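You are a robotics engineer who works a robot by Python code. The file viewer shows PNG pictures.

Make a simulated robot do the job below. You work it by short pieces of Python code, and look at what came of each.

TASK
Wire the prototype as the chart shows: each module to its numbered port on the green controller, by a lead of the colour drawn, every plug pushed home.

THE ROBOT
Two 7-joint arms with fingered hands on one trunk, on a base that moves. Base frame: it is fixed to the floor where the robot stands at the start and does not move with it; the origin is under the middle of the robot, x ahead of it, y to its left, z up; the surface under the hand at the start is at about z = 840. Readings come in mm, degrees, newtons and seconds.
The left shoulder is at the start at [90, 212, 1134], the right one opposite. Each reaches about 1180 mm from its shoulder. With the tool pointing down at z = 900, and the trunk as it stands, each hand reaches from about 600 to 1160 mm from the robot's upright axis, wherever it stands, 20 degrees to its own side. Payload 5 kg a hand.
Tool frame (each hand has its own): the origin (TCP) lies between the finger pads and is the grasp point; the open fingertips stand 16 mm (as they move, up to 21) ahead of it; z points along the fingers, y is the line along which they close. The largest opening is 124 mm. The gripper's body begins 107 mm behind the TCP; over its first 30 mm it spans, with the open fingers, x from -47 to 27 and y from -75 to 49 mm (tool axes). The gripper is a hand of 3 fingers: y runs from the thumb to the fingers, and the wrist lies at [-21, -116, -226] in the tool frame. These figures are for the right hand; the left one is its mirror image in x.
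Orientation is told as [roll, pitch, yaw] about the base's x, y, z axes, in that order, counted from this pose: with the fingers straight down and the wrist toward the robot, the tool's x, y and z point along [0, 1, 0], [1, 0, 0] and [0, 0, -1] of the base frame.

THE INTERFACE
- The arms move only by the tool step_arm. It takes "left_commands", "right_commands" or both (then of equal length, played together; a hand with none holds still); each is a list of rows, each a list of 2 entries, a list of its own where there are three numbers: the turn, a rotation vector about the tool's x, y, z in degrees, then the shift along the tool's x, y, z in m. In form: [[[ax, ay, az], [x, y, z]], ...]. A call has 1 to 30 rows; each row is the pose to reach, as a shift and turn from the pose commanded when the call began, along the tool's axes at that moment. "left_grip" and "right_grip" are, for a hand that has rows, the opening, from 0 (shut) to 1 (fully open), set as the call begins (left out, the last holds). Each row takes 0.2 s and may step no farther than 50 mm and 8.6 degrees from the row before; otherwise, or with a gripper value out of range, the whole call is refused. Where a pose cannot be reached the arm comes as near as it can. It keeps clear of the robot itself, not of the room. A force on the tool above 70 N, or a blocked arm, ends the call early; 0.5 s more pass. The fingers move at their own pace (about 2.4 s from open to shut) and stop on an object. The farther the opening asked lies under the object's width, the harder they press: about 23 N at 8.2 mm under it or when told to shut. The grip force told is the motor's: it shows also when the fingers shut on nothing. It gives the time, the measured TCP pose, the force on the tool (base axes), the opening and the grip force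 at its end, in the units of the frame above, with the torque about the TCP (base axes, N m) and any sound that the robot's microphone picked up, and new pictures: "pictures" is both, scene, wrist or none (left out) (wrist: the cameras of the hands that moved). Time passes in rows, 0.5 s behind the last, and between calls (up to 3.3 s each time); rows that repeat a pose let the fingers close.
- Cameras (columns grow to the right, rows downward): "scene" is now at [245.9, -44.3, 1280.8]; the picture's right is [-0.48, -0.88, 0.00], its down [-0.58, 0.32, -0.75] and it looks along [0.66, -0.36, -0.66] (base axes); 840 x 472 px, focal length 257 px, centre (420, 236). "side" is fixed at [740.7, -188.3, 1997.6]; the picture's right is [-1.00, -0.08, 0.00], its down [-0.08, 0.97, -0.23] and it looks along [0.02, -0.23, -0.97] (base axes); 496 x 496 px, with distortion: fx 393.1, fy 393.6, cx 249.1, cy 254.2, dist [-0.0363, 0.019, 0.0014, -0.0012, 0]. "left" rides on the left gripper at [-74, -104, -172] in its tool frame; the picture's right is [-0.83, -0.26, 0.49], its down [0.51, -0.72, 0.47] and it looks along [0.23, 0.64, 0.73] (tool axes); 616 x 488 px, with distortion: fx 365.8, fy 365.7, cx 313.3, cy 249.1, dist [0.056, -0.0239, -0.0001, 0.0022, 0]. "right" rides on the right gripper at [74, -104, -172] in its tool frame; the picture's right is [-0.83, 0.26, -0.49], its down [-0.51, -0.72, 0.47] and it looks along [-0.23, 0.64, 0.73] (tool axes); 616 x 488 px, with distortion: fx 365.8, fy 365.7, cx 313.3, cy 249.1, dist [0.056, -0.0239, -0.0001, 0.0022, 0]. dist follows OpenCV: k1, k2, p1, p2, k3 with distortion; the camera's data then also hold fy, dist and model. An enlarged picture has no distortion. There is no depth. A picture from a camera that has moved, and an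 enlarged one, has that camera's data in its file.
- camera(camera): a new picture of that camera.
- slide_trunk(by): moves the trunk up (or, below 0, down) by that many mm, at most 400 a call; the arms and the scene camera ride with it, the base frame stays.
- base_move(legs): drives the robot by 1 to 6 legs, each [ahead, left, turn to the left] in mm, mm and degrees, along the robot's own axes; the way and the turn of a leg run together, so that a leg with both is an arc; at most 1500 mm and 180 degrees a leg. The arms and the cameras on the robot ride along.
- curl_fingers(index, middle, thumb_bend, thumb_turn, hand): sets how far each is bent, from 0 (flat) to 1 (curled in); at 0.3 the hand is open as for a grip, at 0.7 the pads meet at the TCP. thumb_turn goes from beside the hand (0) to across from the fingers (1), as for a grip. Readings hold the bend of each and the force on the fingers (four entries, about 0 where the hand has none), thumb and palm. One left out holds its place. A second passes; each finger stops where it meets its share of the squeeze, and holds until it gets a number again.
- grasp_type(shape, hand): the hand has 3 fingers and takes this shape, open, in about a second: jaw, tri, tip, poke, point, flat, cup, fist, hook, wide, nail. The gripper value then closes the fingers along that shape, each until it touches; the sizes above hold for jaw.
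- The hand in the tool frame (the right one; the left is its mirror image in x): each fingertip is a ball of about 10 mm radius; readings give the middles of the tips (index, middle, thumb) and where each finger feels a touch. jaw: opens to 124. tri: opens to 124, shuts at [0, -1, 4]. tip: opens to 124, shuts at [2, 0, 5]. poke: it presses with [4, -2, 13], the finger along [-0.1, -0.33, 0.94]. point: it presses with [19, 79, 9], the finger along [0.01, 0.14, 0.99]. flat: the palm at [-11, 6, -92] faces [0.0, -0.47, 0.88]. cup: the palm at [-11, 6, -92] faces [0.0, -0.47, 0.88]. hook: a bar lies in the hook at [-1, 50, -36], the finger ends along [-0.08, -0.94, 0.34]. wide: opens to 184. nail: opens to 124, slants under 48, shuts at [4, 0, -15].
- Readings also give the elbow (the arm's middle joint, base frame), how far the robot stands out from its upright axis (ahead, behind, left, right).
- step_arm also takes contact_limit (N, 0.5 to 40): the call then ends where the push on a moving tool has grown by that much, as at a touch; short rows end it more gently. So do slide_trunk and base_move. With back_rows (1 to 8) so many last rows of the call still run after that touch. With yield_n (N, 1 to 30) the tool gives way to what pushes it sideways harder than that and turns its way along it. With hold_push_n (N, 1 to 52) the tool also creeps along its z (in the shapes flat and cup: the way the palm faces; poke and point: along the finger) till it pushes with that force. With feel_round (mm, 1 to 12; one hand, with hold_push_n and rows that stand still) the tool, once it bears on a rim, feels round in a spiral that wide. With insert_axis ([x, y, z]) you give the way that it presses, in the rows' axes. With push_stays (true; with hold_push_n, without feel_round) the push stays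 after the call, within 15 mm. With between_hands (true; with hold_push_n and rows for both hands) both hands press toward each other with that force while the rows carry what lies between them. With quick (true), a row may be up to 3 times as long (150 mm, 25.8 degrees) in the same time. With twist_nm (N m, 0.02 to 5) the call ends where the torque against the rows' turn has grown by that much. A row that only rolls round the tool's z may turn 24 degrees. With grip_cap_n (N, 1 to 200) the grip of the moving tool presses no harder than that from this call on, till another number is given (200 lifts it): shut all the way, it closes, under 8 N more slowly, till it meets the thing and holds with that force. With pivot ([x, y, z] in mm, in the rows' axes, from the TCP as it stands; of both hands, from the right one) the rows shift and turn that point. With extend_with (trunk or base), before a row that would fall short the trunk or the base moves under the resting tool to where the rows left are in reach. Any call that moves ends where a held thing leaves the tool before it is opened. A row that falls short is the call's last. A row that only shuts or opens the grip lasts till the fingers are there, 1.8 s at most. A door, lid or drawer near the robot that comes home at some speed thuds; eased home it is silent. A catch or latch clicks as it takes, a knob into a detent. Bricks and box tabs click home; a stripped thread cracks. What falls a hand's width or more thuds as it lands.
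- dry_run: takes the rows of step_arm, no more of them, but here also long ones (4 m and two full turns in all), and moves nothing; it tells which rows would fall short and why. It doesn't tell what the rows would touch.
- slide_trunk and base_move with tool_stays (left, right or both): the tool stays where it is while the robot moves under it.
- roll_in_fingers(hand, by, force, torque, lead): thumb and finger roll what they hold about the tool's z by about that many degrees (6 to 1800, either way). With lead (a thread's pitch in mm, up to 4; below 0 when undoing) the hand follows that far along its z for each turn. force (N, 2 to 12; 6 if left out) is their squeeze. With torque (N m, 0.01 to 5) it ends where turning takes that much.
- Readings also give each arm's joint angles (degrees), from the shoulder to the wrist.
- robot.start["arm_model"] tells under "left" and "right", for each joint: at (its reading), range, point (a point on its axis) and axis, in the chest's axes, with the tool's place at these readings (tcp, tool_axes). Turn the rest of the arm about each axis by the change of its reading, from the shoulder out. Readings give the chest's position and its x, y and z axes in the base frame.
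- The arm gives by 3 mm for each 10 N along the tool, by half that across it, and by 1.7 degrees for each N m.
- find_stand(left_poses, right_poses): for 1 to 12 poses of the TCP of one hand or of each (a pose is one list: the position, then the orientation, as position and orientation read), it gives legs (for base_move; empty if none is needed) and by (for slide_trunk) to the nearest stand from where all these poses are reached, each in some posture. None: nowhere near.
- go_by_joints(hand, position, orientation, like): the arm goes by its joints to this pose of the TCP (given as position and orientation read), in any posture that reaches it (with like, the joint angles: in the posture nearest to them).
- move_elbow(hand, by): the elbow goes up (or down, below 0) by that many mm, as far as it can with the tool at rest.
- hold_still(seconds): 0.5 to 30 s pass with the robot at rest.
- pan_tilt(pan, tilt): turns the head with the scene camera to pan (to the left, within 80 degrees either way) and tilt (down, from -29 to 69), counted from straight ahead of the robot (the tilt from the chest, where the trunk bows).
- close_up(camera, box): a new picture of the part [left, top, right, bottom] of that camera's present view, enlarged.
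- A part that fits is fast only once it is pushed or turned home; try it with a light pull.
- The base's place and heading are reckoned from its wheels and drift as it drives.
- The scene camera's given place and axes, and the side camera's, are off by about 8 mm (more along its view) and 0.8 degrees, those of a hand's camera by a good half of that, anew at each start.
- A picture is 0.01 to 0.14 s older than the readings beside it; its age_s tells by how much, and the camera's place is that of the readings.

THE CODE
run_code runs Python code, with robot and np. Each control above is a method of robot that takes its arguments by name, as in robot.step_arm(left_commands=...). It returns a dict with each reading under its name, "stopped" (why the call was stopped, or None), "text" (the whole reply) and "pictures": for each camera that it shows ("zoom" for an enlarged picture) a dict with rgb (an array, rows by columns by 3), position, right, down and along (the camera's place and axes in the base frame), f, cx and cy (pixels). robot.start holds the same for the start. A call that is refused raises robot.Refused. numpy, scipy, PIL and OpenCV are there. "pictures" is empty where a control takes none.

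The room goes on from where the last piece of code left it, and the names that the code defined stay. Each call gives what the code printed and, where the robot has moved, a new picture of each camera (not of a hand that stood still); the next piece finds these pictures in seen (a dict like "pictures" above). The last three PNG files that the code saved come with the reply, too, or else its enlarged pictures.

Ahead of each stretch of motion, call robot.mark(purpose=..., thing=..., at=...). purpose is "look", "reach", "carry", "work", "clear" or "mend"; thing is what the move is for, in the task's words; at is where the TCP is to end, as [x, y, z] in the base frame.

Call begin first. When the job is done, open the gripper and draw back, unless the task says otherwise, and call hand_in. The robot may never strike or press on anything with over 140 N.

Request:
begin()

```text
The code runs in /workdir/runs/start0.
clock: 0.0
left_position: [858.8, -46.7, 1128.7]
left_orientation: [0.0, 0.0, 0.0]
left_wrist_force: [0.0, -0.4, -0.8]
left_ft_torque: [0.0, 0.04, -0.01]
left_gripper_width: 123.7
left_finger_force: 0.1
left_shape: jaw
left_bend: [0.3, 0.3, 0.3, 0.97]
left_finger forces: [0.0, 0.1, 0.1, 0.1, 0.1, 0.1]
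left_fingertips: [[-7.9, 70.9, 4.6], [16.0, 70.2, 5.6], [-0.7, -72.2, 2.3]]
left_joint angles: [106.3, 0.2, -30.6, 84.6, 19.2, -114.8, 33.9]
left_elbow: [555.3, 196.1, 1020.9]
right_position: [544.5, -571.4, 1161.4]
right_orientation: [0.0, -0.1, -0.1]
right_wrist_force: [-0.1, -0.7, -0.3]
right_ft_torque: [-0.03, -0.02, 0.0]
right_gripper_width: 123.6
right_finger_force: 0.0
right_shape: jaw
right_bend: [0.3, 0.3, 0.3, 0.97]
right_finger forces: [0.1, 0.1, 0.0, 0.0, 0.0, 0.1]
right_fingertips: [[8.2, 71.1, 4.6], [-15.2, 71.5, 4.6], [-0.1, -73.0, 1.7]]
right_joint angles: [36.6, 81.3, 39.7, 112.7, 85.3, -97.5, 17.1]
right_elbow: [121.8, -689.6, 1087.3]
trunk travel left (down, up): [-325.0, 238.0]
robot x, y, heading: [2.9, -3.3, 0.1]
stands out: [955.0, 289.0, 289.0, 766.0]
chest position: [72.9, -0.9, 1145.6]
chest axes: [[0.8311, 0.0, -0.5561], [0.0, 1.0, 0.0], [0.5561, 0.0, 0.8311]]
head pan, tilt: [-28.8, 41.1]
at 0 s; pictures: scene, right, left, side
```

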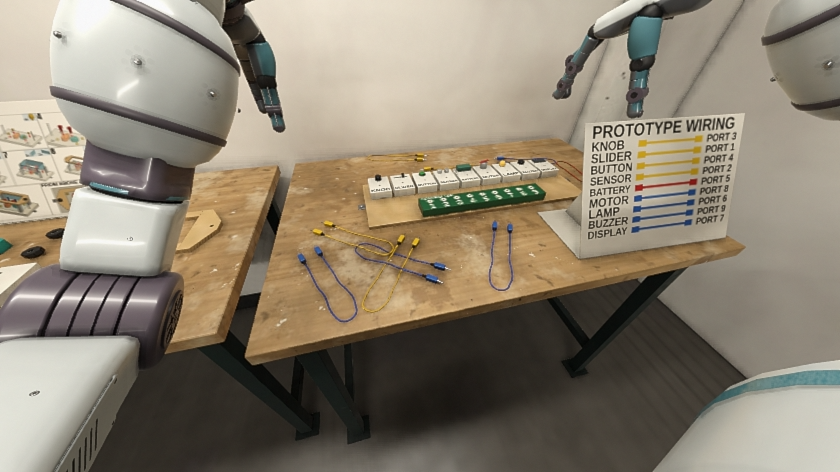

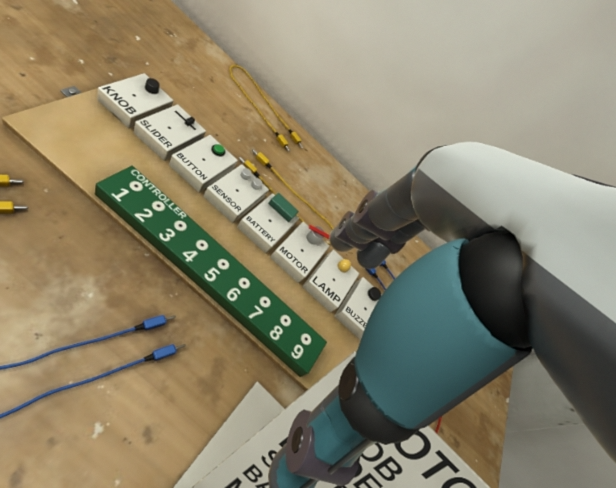

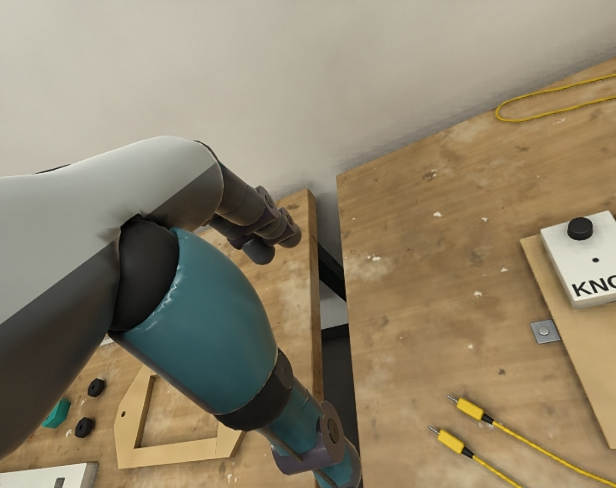

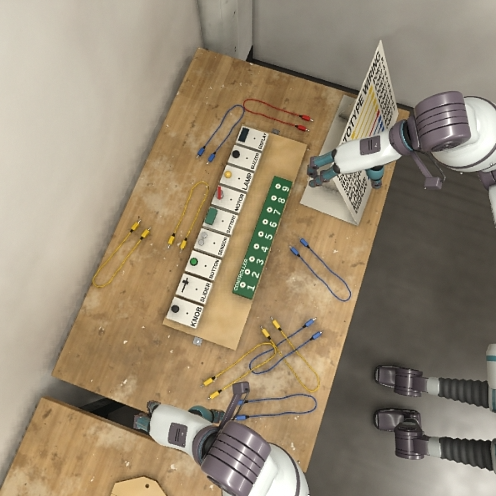

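```python
import numpy as np, cv2
from PIL import Image
print(robot.start.keys())
print(robot.start['text'])
print(robot.start['arm_model'])
for k,v in robot.start['pictures'].items():
    print(k,{a:b for a,b in v.items() if a!='rgb'})
r=robot.close_up(camera='scene',box=[570,100,760,260]); print(r['text']); Z1=r['pictures']['zoom']; print({a:b for a,b in Z1.items() if a!='rgb'}, Z1['rgb'].shape)
r=robot.close_up(camera='scene',box=[350,135,590,235]); Z2=r['pictures']['zoom']
r=robot.close_up(camera='scene',box=[280,205,530,335]); Z3=r['pictures']['zoom']
```

```text
dict_keys(['stopped', 'text', 'clock', 'left_position', 'left_orientation', 'left_wrist_force', 'left_ft_torque', 'left_gripper_width', 'left_finger_force', 'left_shape', 'left_bend', 'left_finger forces', 'left_fingertips', 'left_joint angles', 'left_elbow', 'right_position', 'right_orientation', 'right_wrist_force', 'right_ft_torque', 'right_gripper_width', 'right_finger_force', 'right_shape', 'right_bend', 'right_finger forces', 'right_fingertips', 'right_joint angles', 'right_elbow', 'trunk travel left (down, up)', 'robot x, y, heading', 'stands out', 'chest position', 'chest axes', 'head pan, tilt', 'pictures', 'arm_model'])
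clock: 0.0
left_position: [858.8, -46.7, 1128.7]
left_orientation: [0.0, 0.0, 0.0]
left_wrist_force: [0.0, -0.4, -0.8]
left_ft_torque: [0.0, 0.04, -0.01]
left_gripper_width: 123.7
left_finger_force: 0.1
left_shape: jaw
left_bend: [0.3, 0.3, 0.3, 0.97]
left_finger forces: [0.0, 0.1, 0.1, 0.1, 0.1, 0.1]
left_fingertips: [[-7.9, 70.9, 4.6], [16.0, 70.2, 5.6], [-0.7, -72.2, 2.3]]
left_joint angles: [106.3, 0.2, -30.6, 84.6, 19.2, -114.8, 33.9]
left_elbow: [555.3, 196.1, 1020.9]
right_position: [544.5, -571.4, 1161.4]
right_orientation: [0.0, -0.1, -0.1]
right_wrist_force: [-0.1, -0.7, -0.3]
right_ft_torque: [-0.03, -0.02, 0.0]
right_gripper_width: 123.6
right_finger_force: 0.0
right_shape: jaw
right_bend: [0.3, 0.3, 0.3, 0.97]
right_finger forces: [0.1, 0.1, 0.0, 0.0, 0.0, 0.1]
right_fingertips: [[8.2, 71.1, 4.6], [-15.2, 71.5, 4.6], [-0.1, -73.0, 1.7]]
right_joint angles: [36.6, 81.3, 39.7, 112.7, 85.3, -97.5, 17.1]
right_elbow: [121.8, -689.6, 1087.3]
trunk travel left (down, up): [-325.0, 238.0]
robot x, y, heading: [2.9, -3.3, 0.1]
stands out: [955.0, 289.0, 289.0, 766.0]
chest position: [72.9, -0.9, 1145.6]
chest axes: [[0.8311, 0.0, -0.5561], [0.0, 1.0, 0.0], [0.5561, 0.0, 0.8311]]
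head pan, tilt: [-28.8, 41.1]
{'left': {'at': [106.29, 0.23, -30.59, 84.61, 19.2, -114.83, 33.9], 'range': [[-66.0, 170.0], [-23.0, 147.0], [-147.0, 147.0], [2.0, 144.0], [-164.0, 164.0], [-115.0, 115.0], [-172.0, 172.0]], 'point': [[20.0, 127.9, 0.0], [20.0, 211.7, 0.0], [157.7, 212.3, 40.3], [470.6, 195.4, 163.9], [484.7, 125.7, 291.2], [440.2, -26.3, 546.3], [492.1, -26.3, 528.2]], 'axis': [[0.0, -1.0, 0.0], [-0.2805, 0.0, 0.9598], [-0.9598, -0.004, -0.2805], [0.1461, -0.8608, -0.4875], [0.1483, 0.5063, -0.8495], [-0.1837, -0.83, -0.5267], [-0.9442, 0.0, 0.3293]], 'slides': [False, False, False, False, False, False, False], 'tcp': [661.8, -47.7, 423.2], 'tool_axes': [[0.0, 1.0, 0.0001], [0.8313, -0.0001, 0.5559], [0.5559, 0.0001, -0.8313]]}, 'right': {'at': [36.56, 81.28, 39.68, 112.68, 85.3, -97.5, 17.12], 'range': [[-66.0, 170.0], [-23.0, 147.0], [-147.0, 147.0], [2.0, 144.0], [-164.0, 164.0], [-115.0, 115.0], [-172.0, 172.0]], 'point': [[20.0, -128.0, 0.0], [20.0, -211.7, 0.0], [32.9, -353.6, -17.5], [71.9, -688.1, -23.6], [104.9, -680.9, 118.3], [161.6, -593.3, 399.8], [213.5, -593.3, 381.7]], 'axis': [[0.0, -1.0, 0.0], [-0.8032, 0.0, -0.5957], [0.0903, -0.9884, -0.1217], [-0.966, -0.1166, 0.2307], [0.1887, 0.2919, 0.9376], [0.097, -0.9557, 0.278], [0.9443, 0.0001, -0.3292]], 'slides': [False, False, False, False, False, False, False], 'tcp': [383.2, -571.9, 276.8], 'tool_axes': [[-0.0001, 1.0, 0.0001], [0.8312, 0.0001, 0.556], [0.556, 0.0001, -0.8312]]}}
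scene {'position': array([ 245.9,  -44.3, 1280.8]), 'right': array([-0.4811, -0.8767,  0.    ]), 'down': array([-0.5759,  0.316 , -0.754 ]), 'along': array([ 0.661 , -0.3627, -0.6569]), 'f': 257.1, 'cx': 420.0, 'cy': 236.0, 'age_s': 0.041}
right {'position': array([ 440.9, -496.4, 1333. ]), 'right': array([ 0.2605, -0.831 ,  0.4917]), 'down': array([-0.7221, -0.5057, -0.4721]), 'along': array([ 0.6409, -0.232 , -0.7317]), 'f': 365.8, 'cx': 313.3, 'cy': 249.1, 'fy': 365.7, 'dist': array([ 0.056 , -0.0239, -0.0001,  0.0022,  0.    ]), 'model': 'radial', 'age_s': 0.021}
left {'position': array([ 755.5, -120.9, 1301.5]), 'right': array([-0.2609, -0.8307, -0.4919]), 'down': array([-0.7218,  0.5062, -0.4718]), 'along': array([ 0.641 ,  0.2321, -0.7317]), 'f': 365.8, 'cx': 313.3, 'cy': 249.1, 'fy': 365.7, 'dist': array([ 0.056 , -0.0239, -0.0001,  0.0022,  0.    ]), 'model': 'radial', 'age_s': 0.022}
side {'position': array([ 740.7, -188.3, 1997.6]), 'right': array([-0.997 , -0.0776,  0.    ]), 'down': array([-0.0755,  0.9698, -0.2318]), 'along': array([ 0.018 , -0.2311, -0.9728]), 'f': 393.1, 'cx': 249.1, 'cy': 254.2, 'fy': 393.6, 'dist': array([-0.0363,  0.019 ,  0.0014, -0.0012,  0.    ]), 'model': 'radial', 'age_s': 0.016}
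2.95 times; it has an f, cx and cy of its own
{'position': array([ 245.9,  -44.3, 1280.8]), 'right': array([-0.4811, -0.8767,  0.    ]), 'down': array([-0.5759,  0.316 , -0.754 ]), 'along': array([ 0.661 , -0.3627, -0.6569]), 'f': 758.4, 'cx': -302.7, 'cy': 401.2, 'age_s': 0.041} (472, 840, 3)
at 0 s; pictures: 002_zoom.png, 003_zoom.png, 004_zoom.png
```

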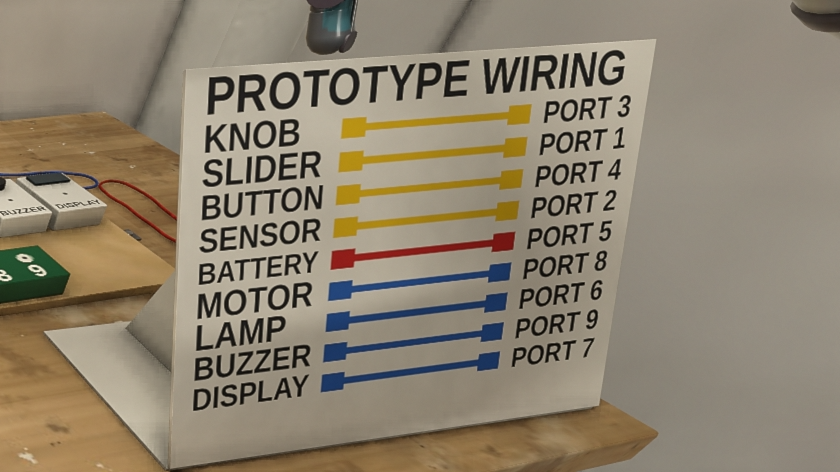

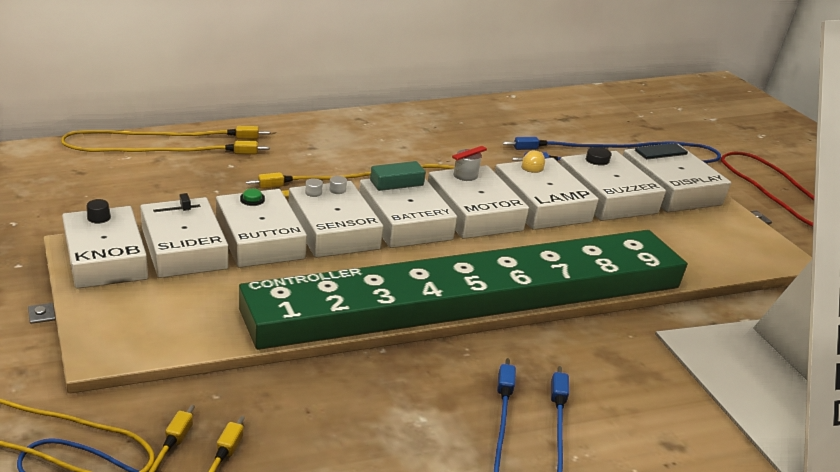

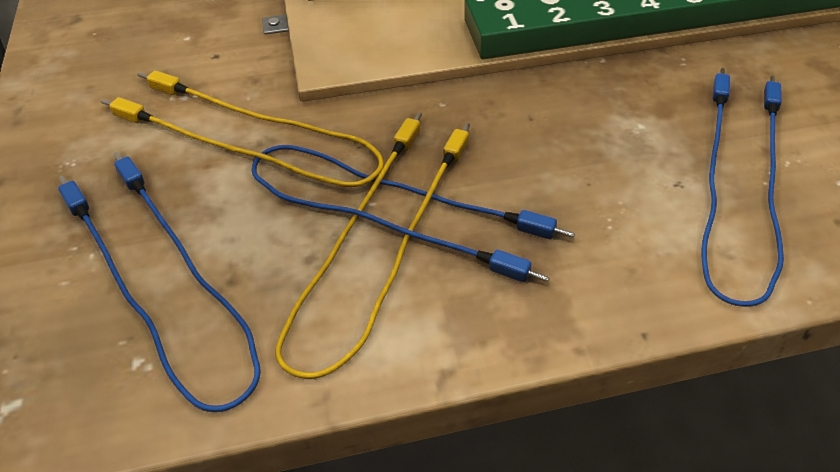

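```python
def cu(cam,box):
    r=robot.close_up(camera=cam,box=box); return r['pictures']['zoom']
S1=cu('side',[140,90,330,280])
S2=cu('side',[180,260,360,440])
S3=cu('side',[80,160,250,340])
```

```text
at 0 s; pictures: 005_zoom.png, 006_zoom.png, 007_zoom.png
```

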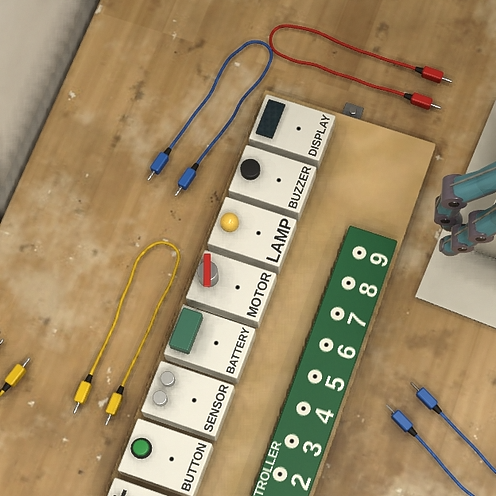

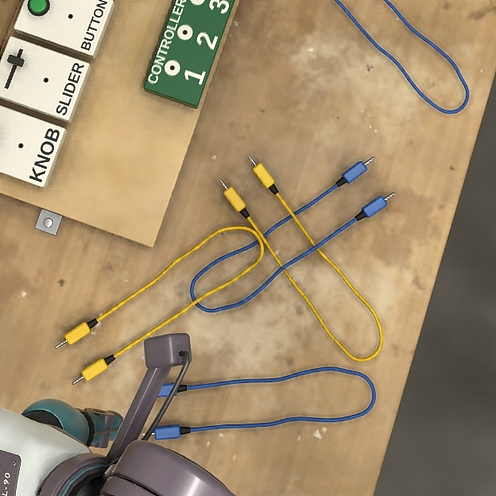

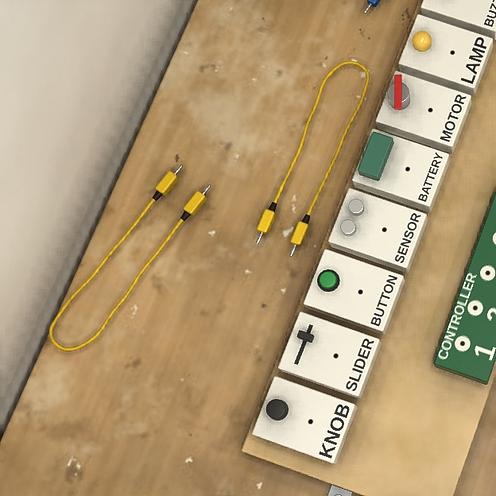

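```python
def ray(p,u,v):
    fx=p['f']; fy=p.get('fy',fx)
    if 'dist' in p and p['dist'] is not None:
        K=np.array([[fx,0,p['cx']],[0,fy,p['cy']],[0,0,1.]])
        x,y=cv2.undistortPoints(np.array([[[u,v]]],float),K,np.array(p['dist'],float))[0,0]
    else:
        x=(u-p['cx'])/fx; y=(v-p['cy'])/fy
    d=x*p['right']+y*p['down']+p['along']
    return np.array(p['position'],float), d/np.linalg.norm(d)
def onz(p,u,v,z):
    o,d=ray(p,u,v); return o+d*(z-o[2])/d[2]
def proj(p,X):
    X=np.atleast_2d(np.array(X,float))-p['position']
    c=np.stack([X@p['right'],X@p['down'],X@p['along']],1)
    fx=p['f']; fy=p.get('fy',fx)
    K=np.array([[fx,0,p['cx']],[0,fy,p['cy']],[0,0,1.]])
    d=np.array(p['dist'],float) if 'dist' in p else np.zeros(5)
    return cv2.projectPoints(c,np.zeros(3),np.zeros(3),K,d)[0][:,0,:]
def tri(obs):
    A=np.zeros((3,3));b=np.zeros(3);R=[]
    for p,u,v in obs:
        o,d=ray(p,u,v);M=np.eye(3)-np.outer(d,d);A+=M;b+=M@o;R.append((o,M))
    X=np.linalg.solve(A,b)
    return X,[round(float(np.linalg.norm(M@(X-o))),1) for o,M in R]
np.set_printoptions(precision=1,suppress=True,linewidth=160)
P0=robot.start['pictures']
R1=cu('right',[60,60,240,240])
R2=cu('right',[200,190,400,390])
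R3=cu('right',[110,290,210,390])
```

```text
at 0 s; pictures: 008_zoom.png, 009_zoom.png, 010_zoom.png
```

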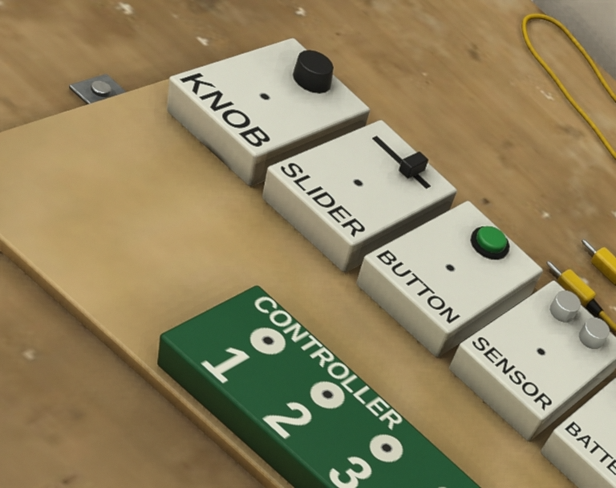

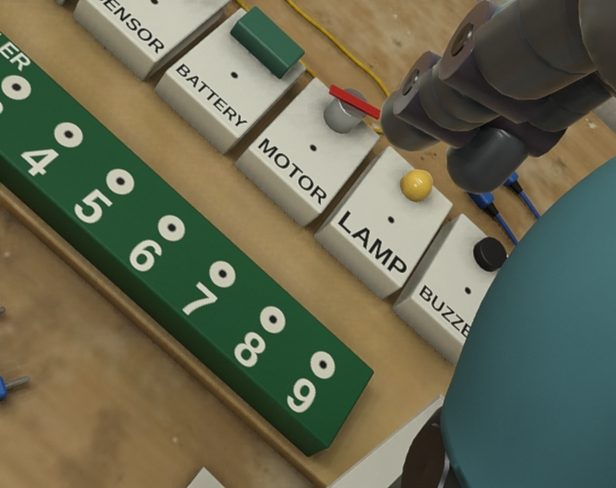

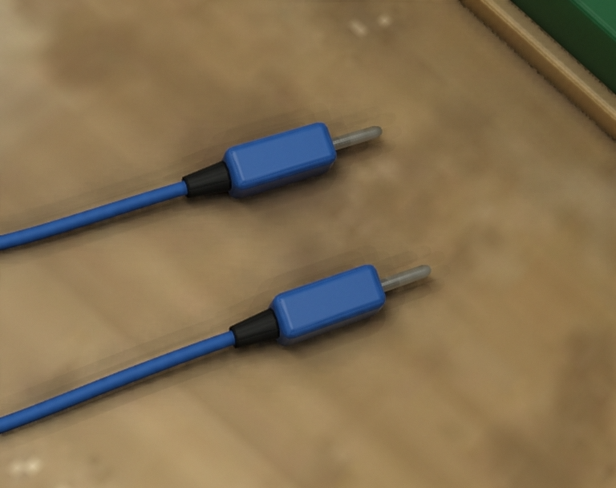

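```python
L1=cu('left',[410,380,520,470])
L2=cu('left',[510,200,616,360])
C1=cu('scene',[395,245,475,295])
```

```text
at 0 s; pictures: 011_zoom.png, 012_zoom.png, 013_zoom.png
```

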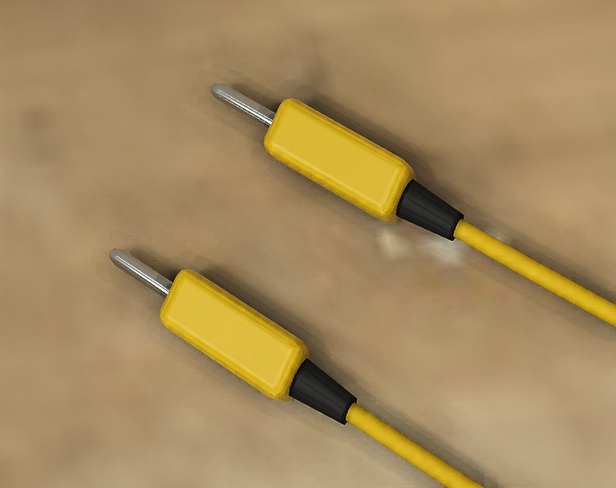

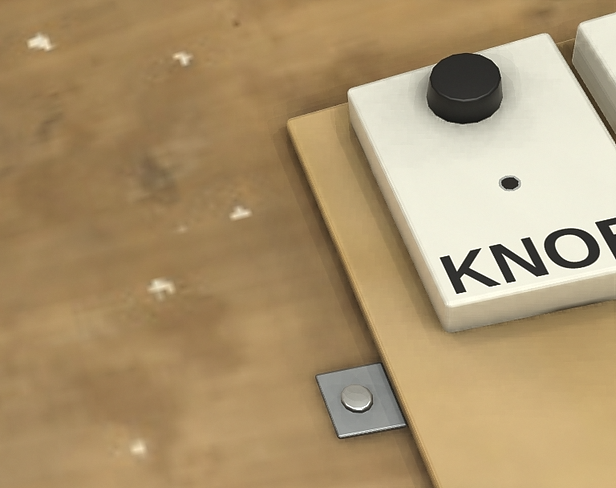

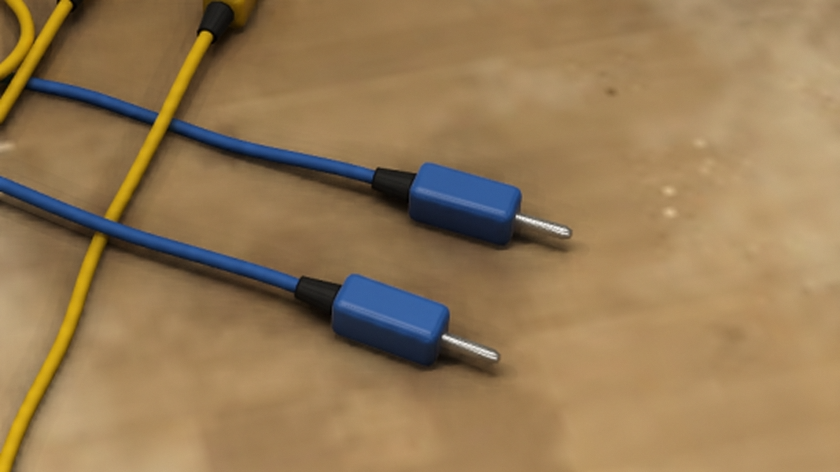

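```python
def blob(p,u,v,r=6):
    g=p['rgb'].astype(float).mean(2)
    for it in range(3):
        yy,xx=np.mgrid[int(round(v))-r:int(round(v))+r+1,int(round(u))-r:int(round(u))+r+1]
        ok=(xx>=0)&(yy>=0)&(xx<g.shape[1])&(yy<g.shape[0])&((xx-u)**2+(yy-v)**2<=r*r)
        xx=xx[ok];yy=yy[ok];a=g[yy,xx]
        th=(np.percentile(a,90)+a.min())/2
        w=np.clip(th-a,0,None)
        u=(w*xx).sum()/w.sum();v=(w*yy).sum()/w.sum()
    return u,v
OB={
'knob':[(L2,510,183,14),(R1,264.5,96.5,8),(S3,310.5,421.5,5),(Z2,103,237,5)],
'slider':[(R1,358,182.5,8),(S3,335.5,355.5,5),(Z2,185.5,227,5)],
'button':[(R1,450,267.5,8),(S3,360.5,291.5,5),(Z2,262,218,5)],
'sensor':[(R1,541,351.5,8),(S3,384.5,229.5,5),(Z2,336,209,5)],
'battery':[(R2,234,75,7),(S3,408,169,5),(Z2,411,200,4)],
'motor':[(R2,313,148,7),(S3,430,110,5),(Z2,481,192,4)],
'lamp':[(R2,391,219,7),(S3,452,52,5),(Z2,550,183.5,4)],
'buzzer':[(R2,468,290,7),(S1,279,180,5),(Z2,616,176,4)],
'display':[(S1,298.5,128,5),(Z2,681,168,4)],
1:[(R1,268,341,8),(S2,172.5,67.5,4),(Z2,281,292,3)],
2:[(R1,328,394,8),(S1,280.5,474,4),(Z2,328,286,3)],
3:[(R1,386,447,8),(S1,292,441.5,4),(Z2,374,280,3)],
4:[(R2,68,134,7),(S1,303.5,408.5,4),(Z2,419,273.5,3)],
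5:[(R2,120,181,7),(S1,315,376.5,4),(Z2,463,267.5,3)],
6:[(R2,171,227.5,7),(S1,326,345,4),(Z2,507,261.5,3)],
7:[(R2,222,273.5,7),(S1,337.5,314,4),(Z2,550,256,3)],
8:[(R2,272.5,319.5,7),(S1,348,283.5,4),(Z2,592,250,3)],
9:[(R2,322,364.5,7),(S1,359,253,4),(Z2,633,244.5,3)],
}
OBS={}
for k,l in OB.items():
    OBS[k]=[(p,*blob(p,u,v,r)) for p,u,v,r in l]
    print(k,tri(OBS[k]),[(round(o[1]-a[1],1),round(o[2]-a[2],1)) for o,a in zip(OBS[k],l)])
# pin tips
OBS['Ya1']=[(L1,213,88),(S2,57,347),(Z3,139,76)]
OBS['Ya2']=[(L1,112,253),(S2,72.5,382),(Z3,102,103)]
OBS['Bd1']=[(R3,381,131),(S1,392,406),(Z3,723,69)]
OBS['Bd2']=[(R3,430,270),(S1,415,383),(Z3,772,76)]
OBS['Bc1']=[(C1,571,233),(S2,373,157.5)]
OBS['Bc2']=[(C1,499,357),(S2,395,194)]
OBS['screw']=[(L2,357,398),(R1,101,87),(S2,49,222),(Z2,40,310)]
for k in ['Ya1','Ya2','Bd1','Bd2','Bc1','Bc2','screw']: print(k,tri(OBS[k]))
```

```text
knob (array([ 921.9, -270.2,  874.7]), [5.9, 2.1, 1.4, 3.4]) [(np.float64(-0.6), np.float64(-0.2)), (np.float64(-0.1), np.float64(-0.3)), (np.float64(-0.4), np.float64(-0.2)), (np.float64(0.5), np.float64(-0.4))]
slider (array([ 904.2, -341.9,  875.5]), [1.0, 1.5, 1.3]) [(np.float64(-0.3), np.float64(-0.2)), (np.float64(-0.1), np.float64(-0.1)), (np.float64(-1.5), np.float64(0.1))]
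button (array([ 885.6, -412.1,  875.1]), [1.2, 1.5, 1.3]) [(np.float64(-0.2), np.float64(-0.1)), (np.float64(-0.5), np.float64(-0.0)), (np.float64(-0.3), np.float64(-0.3))]
sensor (array([ 867. , -482.3,  874.7]), [1.5, 1.5, 1.3]) [(np.float64(-0.4), np.float64(-0.2)), (np.float64(-0.6), np.float64(-0.2)), (np.float64(1.1), np.float64(-0.3))]
battery (array([ 848.3, -552.6,  874.4]), [1.6, 1.3, 1.3]) [(np.float64(-0.1), np.float64(-0.4)), (np.float64(-0.7), np.float64(-0.4)), (np.float64(-0.9), np.float64(0.1))]
motor (array([ 829.7, -623. ,  874. ]), [1.9, 1.3, 1.5]) [(np.float64(-0.2), np.float64(-0.5)), (np.float64(-0.1), np.float64(-0.4)), (np.float64(-0.1), np.float64(-0.4))]
lamp (array([ 810.9, -693.5,  873.6]), [2.2, 1.2, 1.6]) [(np.float64(-0.4), np.float64(0.4)), (np.float64(0.0), np.float64(0.1)), (np.float64(-0.4), np.float64(-0.0))]
buzzer (array([ 792.2, -764. ,  873.3]), [2.5, 1.2, 1.9]) [(np.float64(-0.6), np.float64(0.3)), (np.float64(-0.6), np.float64(-0.3)), (np.float64(0.2), np.float64(-0.5))]
display (array([ 774.1, -832.4,  875.1]), [0.1, 0.1]) [(np.float64(-0.4), np.float64(0.1)), (np.float64(-0.1), np.float64(-0.3))]
1 (array([ 772.6, -365. ,  874.9]), [1.2, 1.4, 1.2]) [(np.float64(-0.4), np.float64(-0.9)), (np.float64(-0.7), np.float64(-0.1)), (np.float64(-1.0), np.float64(-0.3))]
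2 (array([ 762.3, -404.1,  874.7]), [1.3, 1.3, 1.2]) [(np.float64(-0.8), np.float64(0.0)), (np.float64(-1.1), np.float64(-0.4)), (np.float64(-0.8), np.float64(-0.6))]
3 (array([ 751.8, -443.1,  874.5]), [1.5, 1.2, 1.2]) [(np.float64(0.1), np.float64(0.5)), (np.float64(-0.6), np.float64(-0.9)), (np.float64(-0.5), np.float64(-0.9))]
4 (array([ 741.5, -482.1,  874.4]), [1.5, 1.2, 1.2]) [(np.float64(0.2), np.float64(0.0)), (np.float64(-0.5), np.float64(-0.5)), (np.float64(-0.1), np.float64(-0.5))]
5 (array([ 731.1, -521.1,  874.1]), [1.7, 1.1, 1.3]) [(np.float64(-0.0), np.float64(-0.1)), (np.float64(-0.5), np.float64(-0.6)), (np.float64(0.2), np.float64(-0.6))]
6 (array([ 720.7, -560.2,  873.9]), [1.9, 1.1, 1.4]) [(np.float64(0.3), np.float64(-0.2)), (np.float64(-0.2), np.float64(-0.7)), (np.float64(-0.0), np.float64(-0.5))]
7 (array([ 710.3, -599.3,  873.7]), [2.0, 1.1, 1.5]) [(np.float64(0.2), np.float64(-0.2)), (np.float64(-0.5), np.float64(-0.9)), (np.float64(-0.2), np.float64(-0.8))]
8 (array([ 699.9, -638.4,  873.5]), [2.2, 1.1, 1.6]) [(np.float64(0.1), np.float64(-0.5)), (np.float64(0.1), np.float64(-1.0)), (np.float64(-0.2), np.float64(-0.5))]
9 (array([ 689.5, -677.6,  873.3]), [2.4, 1.0, 1.7]) [(np.float64(0.6), np.float64(-0.3)), (np.float64(-0.1), np.float64(-0.9)), (np.float64(-0.0), np.float64(-0.5))]
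Ya1 (array([866.1, -70.7, 844.9]), [5.8, 2.2, 4.1])
Ya2 (array([846.4, -37.6, 844.3]), [6.3, 3.1, 3.9])
Bd1 (array([ 640.4, -500.5,  845.5]), [2.6, 2.3, 1.9])
Bd2 (array([ 614.2, -530.3,  844.5]), [2.2, 1.5, 2.3])
Bc1 (array([ 552.2, -290.4,  842.8]), [1.5, 1.5])
Bc2 (array([ 527.9, -254.1,  844.7]), [1.6, 1.6])
screw (array([ 888.7, -194.8,  842.3]), [6.4, 2.6, 1.1, 3.1])
at 0 s; pictures: none, as the robot has not moved
```

```python
from scipy.spatial.transform import Rotation as Rot
from scipy.optimize import least_squares
def camname(p):
    for k,v in P0.items():
        if np.allclose(v['position'],p['position'],atol=0.5): return k
def adj(p,d):
    q=dict(p); R=np.stack([p['right'],p['down'],p['along']],1)
    R2=R@Rot.from_rotvec(np.radians(d[3:])).as_matrix()
    q['position']=p['position']+R@d[:3]; q['right'],q['down'],q['along']=R2.T
    return q
names=['scene','side','left','right']
keys=list(OBS)
X0=np.array([tri(OBS[k])[0] for k in keys])
def res(x):
    D={n:x[6*i:6*i+6] for i,n in enumerate(names)}; X=x[24:].reshape(-1,3); r=[]
    for k,Xk in zip(keys,X):
        for p,u,v in OBS[k]:
            r+=list((proj(adj(p,D[camname(p)]),Xk)[0]-[u,v])/(1.0 if k in OB else 2.0))
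    for n in names:
        s=(5,0.5) if n in('scene','side') else (2.7,0.27)
        r+=list(D[n][:3]/s[0])+list(D[n][3:]/s[1])
    zs=np.array([X[keys.index(k)][2] for k in OB if not isinstance(k,str)]); r+=list((zs-zs.mean())/0.1)
    zs=np.array([X[keys.index(k)][2] for k in OB if isinstance(k,str)]); r+=list((zs-zs.mean())/0.1)
    return np.array(r)
s=least_squares(res,np.r_[np.zeros(24),X0.ravel()])
D0={n:s.x[6*i:6*i+6] for i,n in enumerate(names)}
np.set_printoptions(precision=2)
print(D0, np.sqrt(np.mean(s.fun**2)))
XS=dict(zip(keys,s.x[24:].reshape(-1,3)))
for k in keys: print(k,XS[k])
def A0(p): return adj(p,D0[camname(p)])
side0=A0(P0['side']); scene0=A0(P0['scene'])
print('table corners side',[onz(side0,*q,838) for q in [(201,47),(53,374),(412,108),(304,478)]])
print('table corners scene',[onz(scene0,*q,838) for q in [(245,357),(745,247),(296,164),(555,138)]])
print('chart top', tri([(scene0,585,123),(side0,335,176)]), tri([(scene0,744,113),(side0,380,41)]))
print('chart bottom',[onz(scene0,*q,840) for q in [(581,258),(722,237),(538,212)]],[onz(side0,*q,840) for q in [(357,225),(300,203),(342,95)]])
a=A0(L1)
for q in [(213,88),(273,122),(405,198),(458,230),(288,99),(264,145),(414,170),(386,219)]: print(q,onz(a,*q,846))
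```

```text
{'scene': array([-3.83,  1.43, -6.18, -0.15,  0.23, -0.04]), 'side': array([ 1.78, -1.07, -0.63, -0.08,  0.07,  0.12]), 'left': array([ 3.29, -2.22,  0.98,  0.04,  0.14, -0.41]), 'right': array([-1.71, -1.19, -0.61, -0.01, -0.04, -0.17])} 0.3713152326263451
knob [ 920.11 -270.32  875.49]
slider [ 901.53 -340.35  875.48]
button [ 882.7  -410.52  875.48]
sensor [ 863.84 -480.72  875.48]
battery [ 845.05 -550.84  875.48]
motor [ 826.24 -621.02  875.48]
lamp [ 807.3  -691.24  875.48]
buzzer [ 788.42 -761.44  875.48]
display [ 769.79 -831.75  875.48]
1 [ 770.1  -363.48  874.97]
2 [ 759.62 -402.51  874.97]
3 [ 749.1  -441.53  874.97]
4 [ 738.71 -480.49  874.97]
5 [ 728.23 -519.5   874.97]
6 [ 717.75 -558.52  874.97]
7 [ 707.22 -597.56  874.97]
8 [ 696.73 -636.57  874.97]
9 [ 686.25 -675.61  874.97]
Ya1 [867.54 -70.9  840.64]
Ya2 [847.07 -37.23 840.04]
Bd1 [ 640.67 -501.1   843.86]
Bd2 [ 613.48 -530.53  843.06]
Bc1 [ 548.96 -289.33  841.1 ]
Bc2 [ 524.61 -252.9   842.78]
screw [ 887.62 -195.    842.44]
table corners side [array([  982.74, -1194.94,   838.  ]), array([1289.46,  -72.27,  838.  ]), array([  248.89, -1009.82,   838.  ]), array([564.21, 142.31, 838.  ])]
table corners scene [array([556.6 , 128.37, 838.  ]), array([ 256.94, -984.52,  838.  ]), array([1285.96,  -69.72,  838.  ]), array([  993.6, -1176. ,   838. ])]
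chart top (array([ 561.61, -608.65, 1110.84]), [2.8, 2.8]) (array([  441.52, -1024.53,  1103.58]), [1.0, 1.0])
chart bottom [array([ 430.7 , -583.69,  840.  ]), array([ 301.82, -977.23,  840.  ]), array([ 612.83, -640.33,  840.  ])] [array([ 432.66, -580.75,  840.  ]), array([ 612.21, -639.07,  840.  ]), array([  486.67, -1038.32,   840.  ])]
(213, 88) [866.39 -71.42 846.  ]
(273, 122) [856.11 -79.16 846.  ]
(405, 198) [834.7  -95.03 846.  ]
(458, 230) [ 826.39 -100.89  846.  ]
(288, 99) [858.85 -83.94 846.  ]
(264, 145) [852.94 -75.47 846.  ]
(414, 170) [838.48 -99.09 846.  ]
(386, 219) [832.69 -89.95 846.  ]
at 0 s; pictures: none, as the robot has not moved
```

```python
F1=cu('scene',[530,0,690,125])
F2=cu('scene',[200,0,330,140])
F3=cu('side',[290,30,496,236])
```

```text
at 0 s; pictures: 014_zoom.png, 015_zoom.png, 016_zoom.png
```

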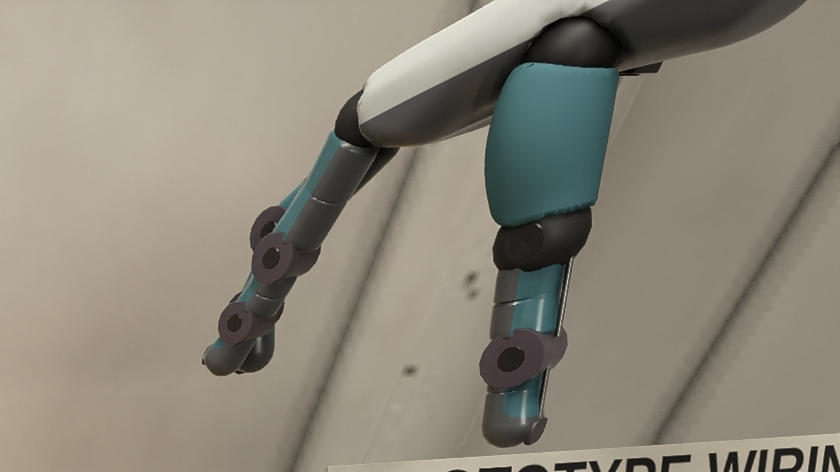

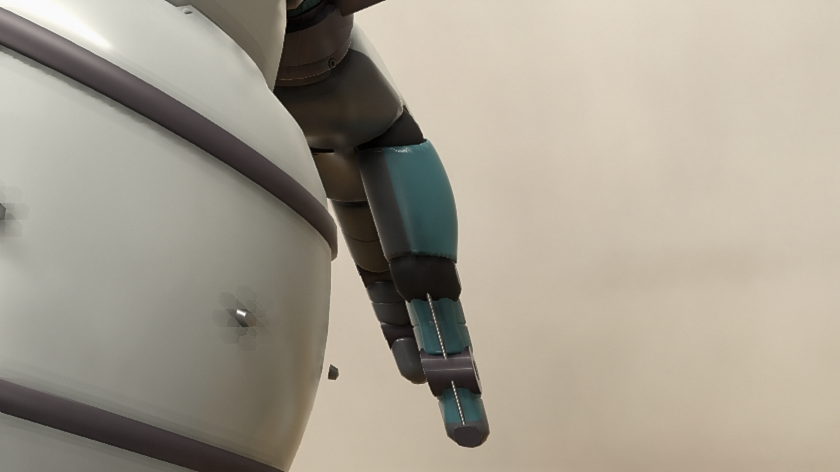

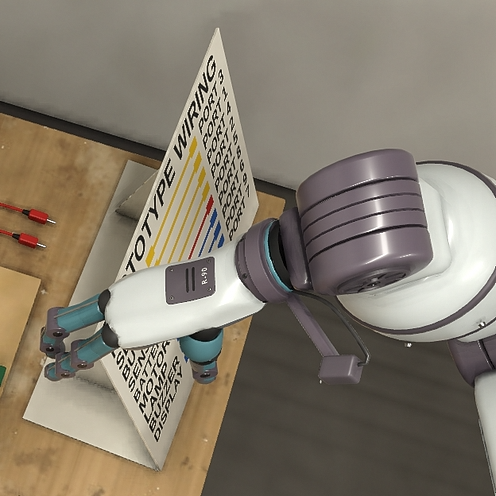

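```python
S4=cu('side',[120,195,203,278])
S5=cu('side',[240,85,323,168])
S6=cu('side',[250,300,333,383])
```

```text
at 0 s; pictures: 017_zoom.png, 018_zoom.png, 019_zoom.png
```

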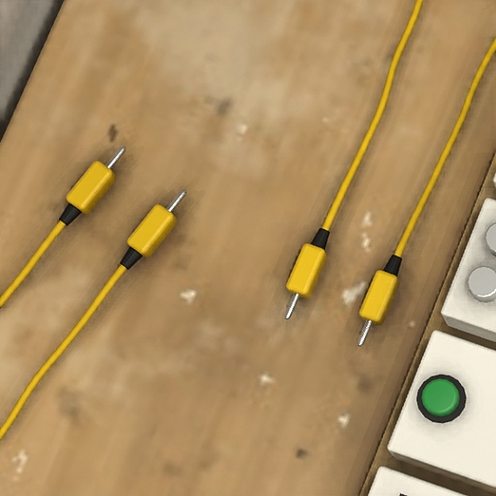

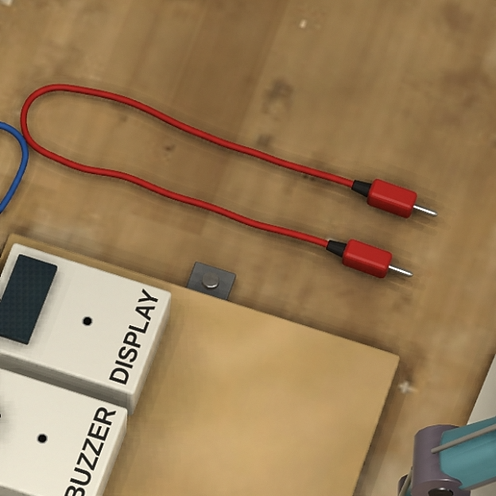

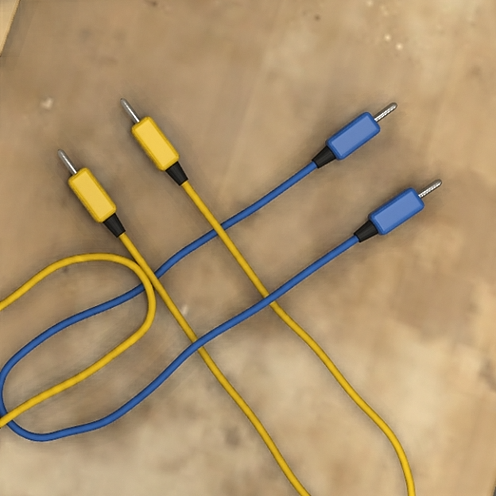

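```python
TH=np.radians(-15.0)
def mkB(th): return np.array([[np.cos(th),-np.sin(th),0],[np.sin(th),np.cos(th),0],[0,0,1]])
B=mkB(TH)   # board axes (u,v,z) in base frame
def uv(X): return np.array(X,float)@B
def xy(U): return np.array(U,float)@B.T
from PIL import ImageDraw
def topmap(pics,u0,u1,v0,v1,z,sc=1.2,grid=100):
    H=int((u1-u0)*sc);W=int((v1-v0)*sc)
    U,V=np.meshgrid(u1-np.arange(H)/sc,v1-np.arange(W)/sc,indexing='ij')
    X=xy(np.stack([U,V,np.full_like(U,z)],-1).reshape(-1,3))
    out=np.zeros((H,W,3),np.uint8)
    for p in pics:
        c=(X-p['position'])@np.stack([p['right'],p['down'],p['along']],1)
        x=c[:,0]/c[:,2];y=c[:,1]/c[:,2]
        if 'dist' in p:
            k1,k2,p1,p2,k3=p['dist'];r2=x*x+y*y;f=1+k1*r2+k2*r2*r2
            x,y=x*f+2*p1*x*y+p2*(r2+2*x*x),y*f+p1*(r2+2*y*y)+2*p2*x*y
        mx=(x*p['f']+p['cx']).reshape(H,W).astype(np.float32);my=(y*p.get('fy',p['f'])+p['cy']).reshape(H,W).astype(np.float32)
        im=cv2.remap(p['rgb'],mx,my,cv2.INTER_CUBIC)
        ok=(mx>=1)&(my>=1)&(mx<p['rgb'].shape[1]-2)&(my<p['rgb'].shape[0]-2)&(c[:,2].reshape(H,W)>0)
        out[ok]=im[ok]
    im=Image.fromarray(out);d=ImageDraw.Draw(im)
    if grid:
        for u in range(int(np.ceil(u0/grid))*grid,int(u1)+1,grid):
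            d.line([(0,(u1-u)*sc),(8,(u1-u)*sc)],fill=(255,0,0)); d.text((10,(u1-u)*sc-5),str(u),fill=(255,0,0))
            for v in range(int(np.ceil(v0/grid))*grid,int(v1)+1,grid):
                x,y=(v1-v)*sc,(u1-u)*sc; d.line([(x-3,y),(x+3,y)],fill=(255,0,255));d.line([(x,y-3),(x,y+3)],fill=(255,0,255))
        for v in range(int(np.ceil(v0/grid))*grid,int(v1)+1,grid): d.text(((v1-v)*sc-10,2),str(v),fill=(255,0,0))
    return im
im=topmap([side0]+[A0(p) for p in (S1,S2,S3,S4,S5,S6)],480,1300,-850,300,843,sc=1.1); im.save('map.png')
PL0={}
def plugfrom(p,tip,rear,z=843):
    a=uv(onz(A0(p),*tip,z));b=uv(onz(A0(p),*rear,z));d=a-b;L=np.linalg.norm(d);d/=L
    return dict(tip=a,d=d,L=L,th=np.degrees(np.arctan2(d[1],d[0])))
for k,p,t,r_ in [('Yd1',S4,(123,149),(64,222)),('Yd2',S4,(185,191),(125,266)),('Yc1',S4,(288,318),(324,229)),('Yc2',S4,(361,345),(398,256)),
 ('R1',S5,(436,214),(352,184)),('R2',S5,(411,274),(328,245)),('Yb1',S6,(124,99),(184,182)),('Yb2',S6,(60,151),(119,234)),('Bc1',S6,(396,104),(315,164)),('Bc2',S6,(441,182),(357,237)),
 ('Ya1',L1,(211,87),(458,230)),('Ya2',L1,(110,252),(352,412)),('Bd1',R3,(382,131),(186,188)),('Bd2',R3,(431,270),(233,337)),('Be1',S1,(148,180),(168,149)),('Be2',S1,(177,196),(195,164)),
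 ('Ba1',Z3,(117,155),(141,191)),('Ba2',Z3,(62,178),(85,216))]:
    PL0[k]=plugfrom(p,t,r_); print(k,PL0[k]['tip'],round(PL0[k]['L'],1),round(PL0[k]['th'],1))
for k in OB: print(k,uv(XS[k]))
```

```text
Yd1 [1205.27 -242.07  843.  ] 48.3 -105.9
Yd2 [1166.17 -231.67  843.  ] 49.2 -106.0
Yc1 [1090.58 -186.51  843.  ] 49.9 90.3
Yc2 [1050.25 -185.65  843.  ] 50.0 89.3
R1 [ 801.82 -748.26  843.  ] 50.0 177.3
R2 [ 803.92 -708.09  843.  ] 48.9 177.9
Yb1 [730.83 -94.8  843.  ] 49.1 -35.0
Yb2 [752.26 -60.71 843.  ] 48.6 -35.1
Bc1 [ 604.44 -136.55  843.  ] 49.8 -125.2
Bc2 [ 572.81 -107.9   843.  ] 49.2 -128.7
Ya1 [856.2  156.13 843.  ] 50.4 51.4
Ya2 [827.71 183.11 843.  ] 50.5 51.3
Bd1 [ 749.4  -318.36  843.  ] 50.1 -28.4
Bd2 [ 730.25 -353.93  843.  ] 50.2 -28.8
Be1 [1116.76 -493.07  843.  ] 48.4 80.1
Be2 [1075.24 -484.81  843.  ] 48.2 83.1
Ba1 [758.32 166.87 843.  ] 46.6 23.6
Ba2 [742.58 203.84 843.  ] 46.8 24.2
knob [958.72 -22.97 875.49]
slider [958.9  -95.42 875.48]
button [ 958.87 -168.08  875.48]
sensor [ 958.83 -240.76  875.48]
battery [ 958.83 -313.35  875.48]
motor [ 958.81 -386.02  875.48]
lamp [ 958.7  -458.75  875.48]
buzzer [ 958.63 -531.44  875.48]
display [ 958.83 -604.17  875.48]
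1 [ 837.94 -151.77  874.97]
2 [ 837.91 -192.19  874.97]
3 [ 837.85 -232.6   874.97]
4 [ 837.9  -272.93  874.97]
5 [ 837.88 -313.32  874.97]
6 [ 837.85 -353.72  874.97]
7 [ 837.79 -394.16  874.97]
8 [ 837.75 -434.55  874.97]
9 [ 837.73 -474.98  874.97]
at 0 s; pictures: map.png
```

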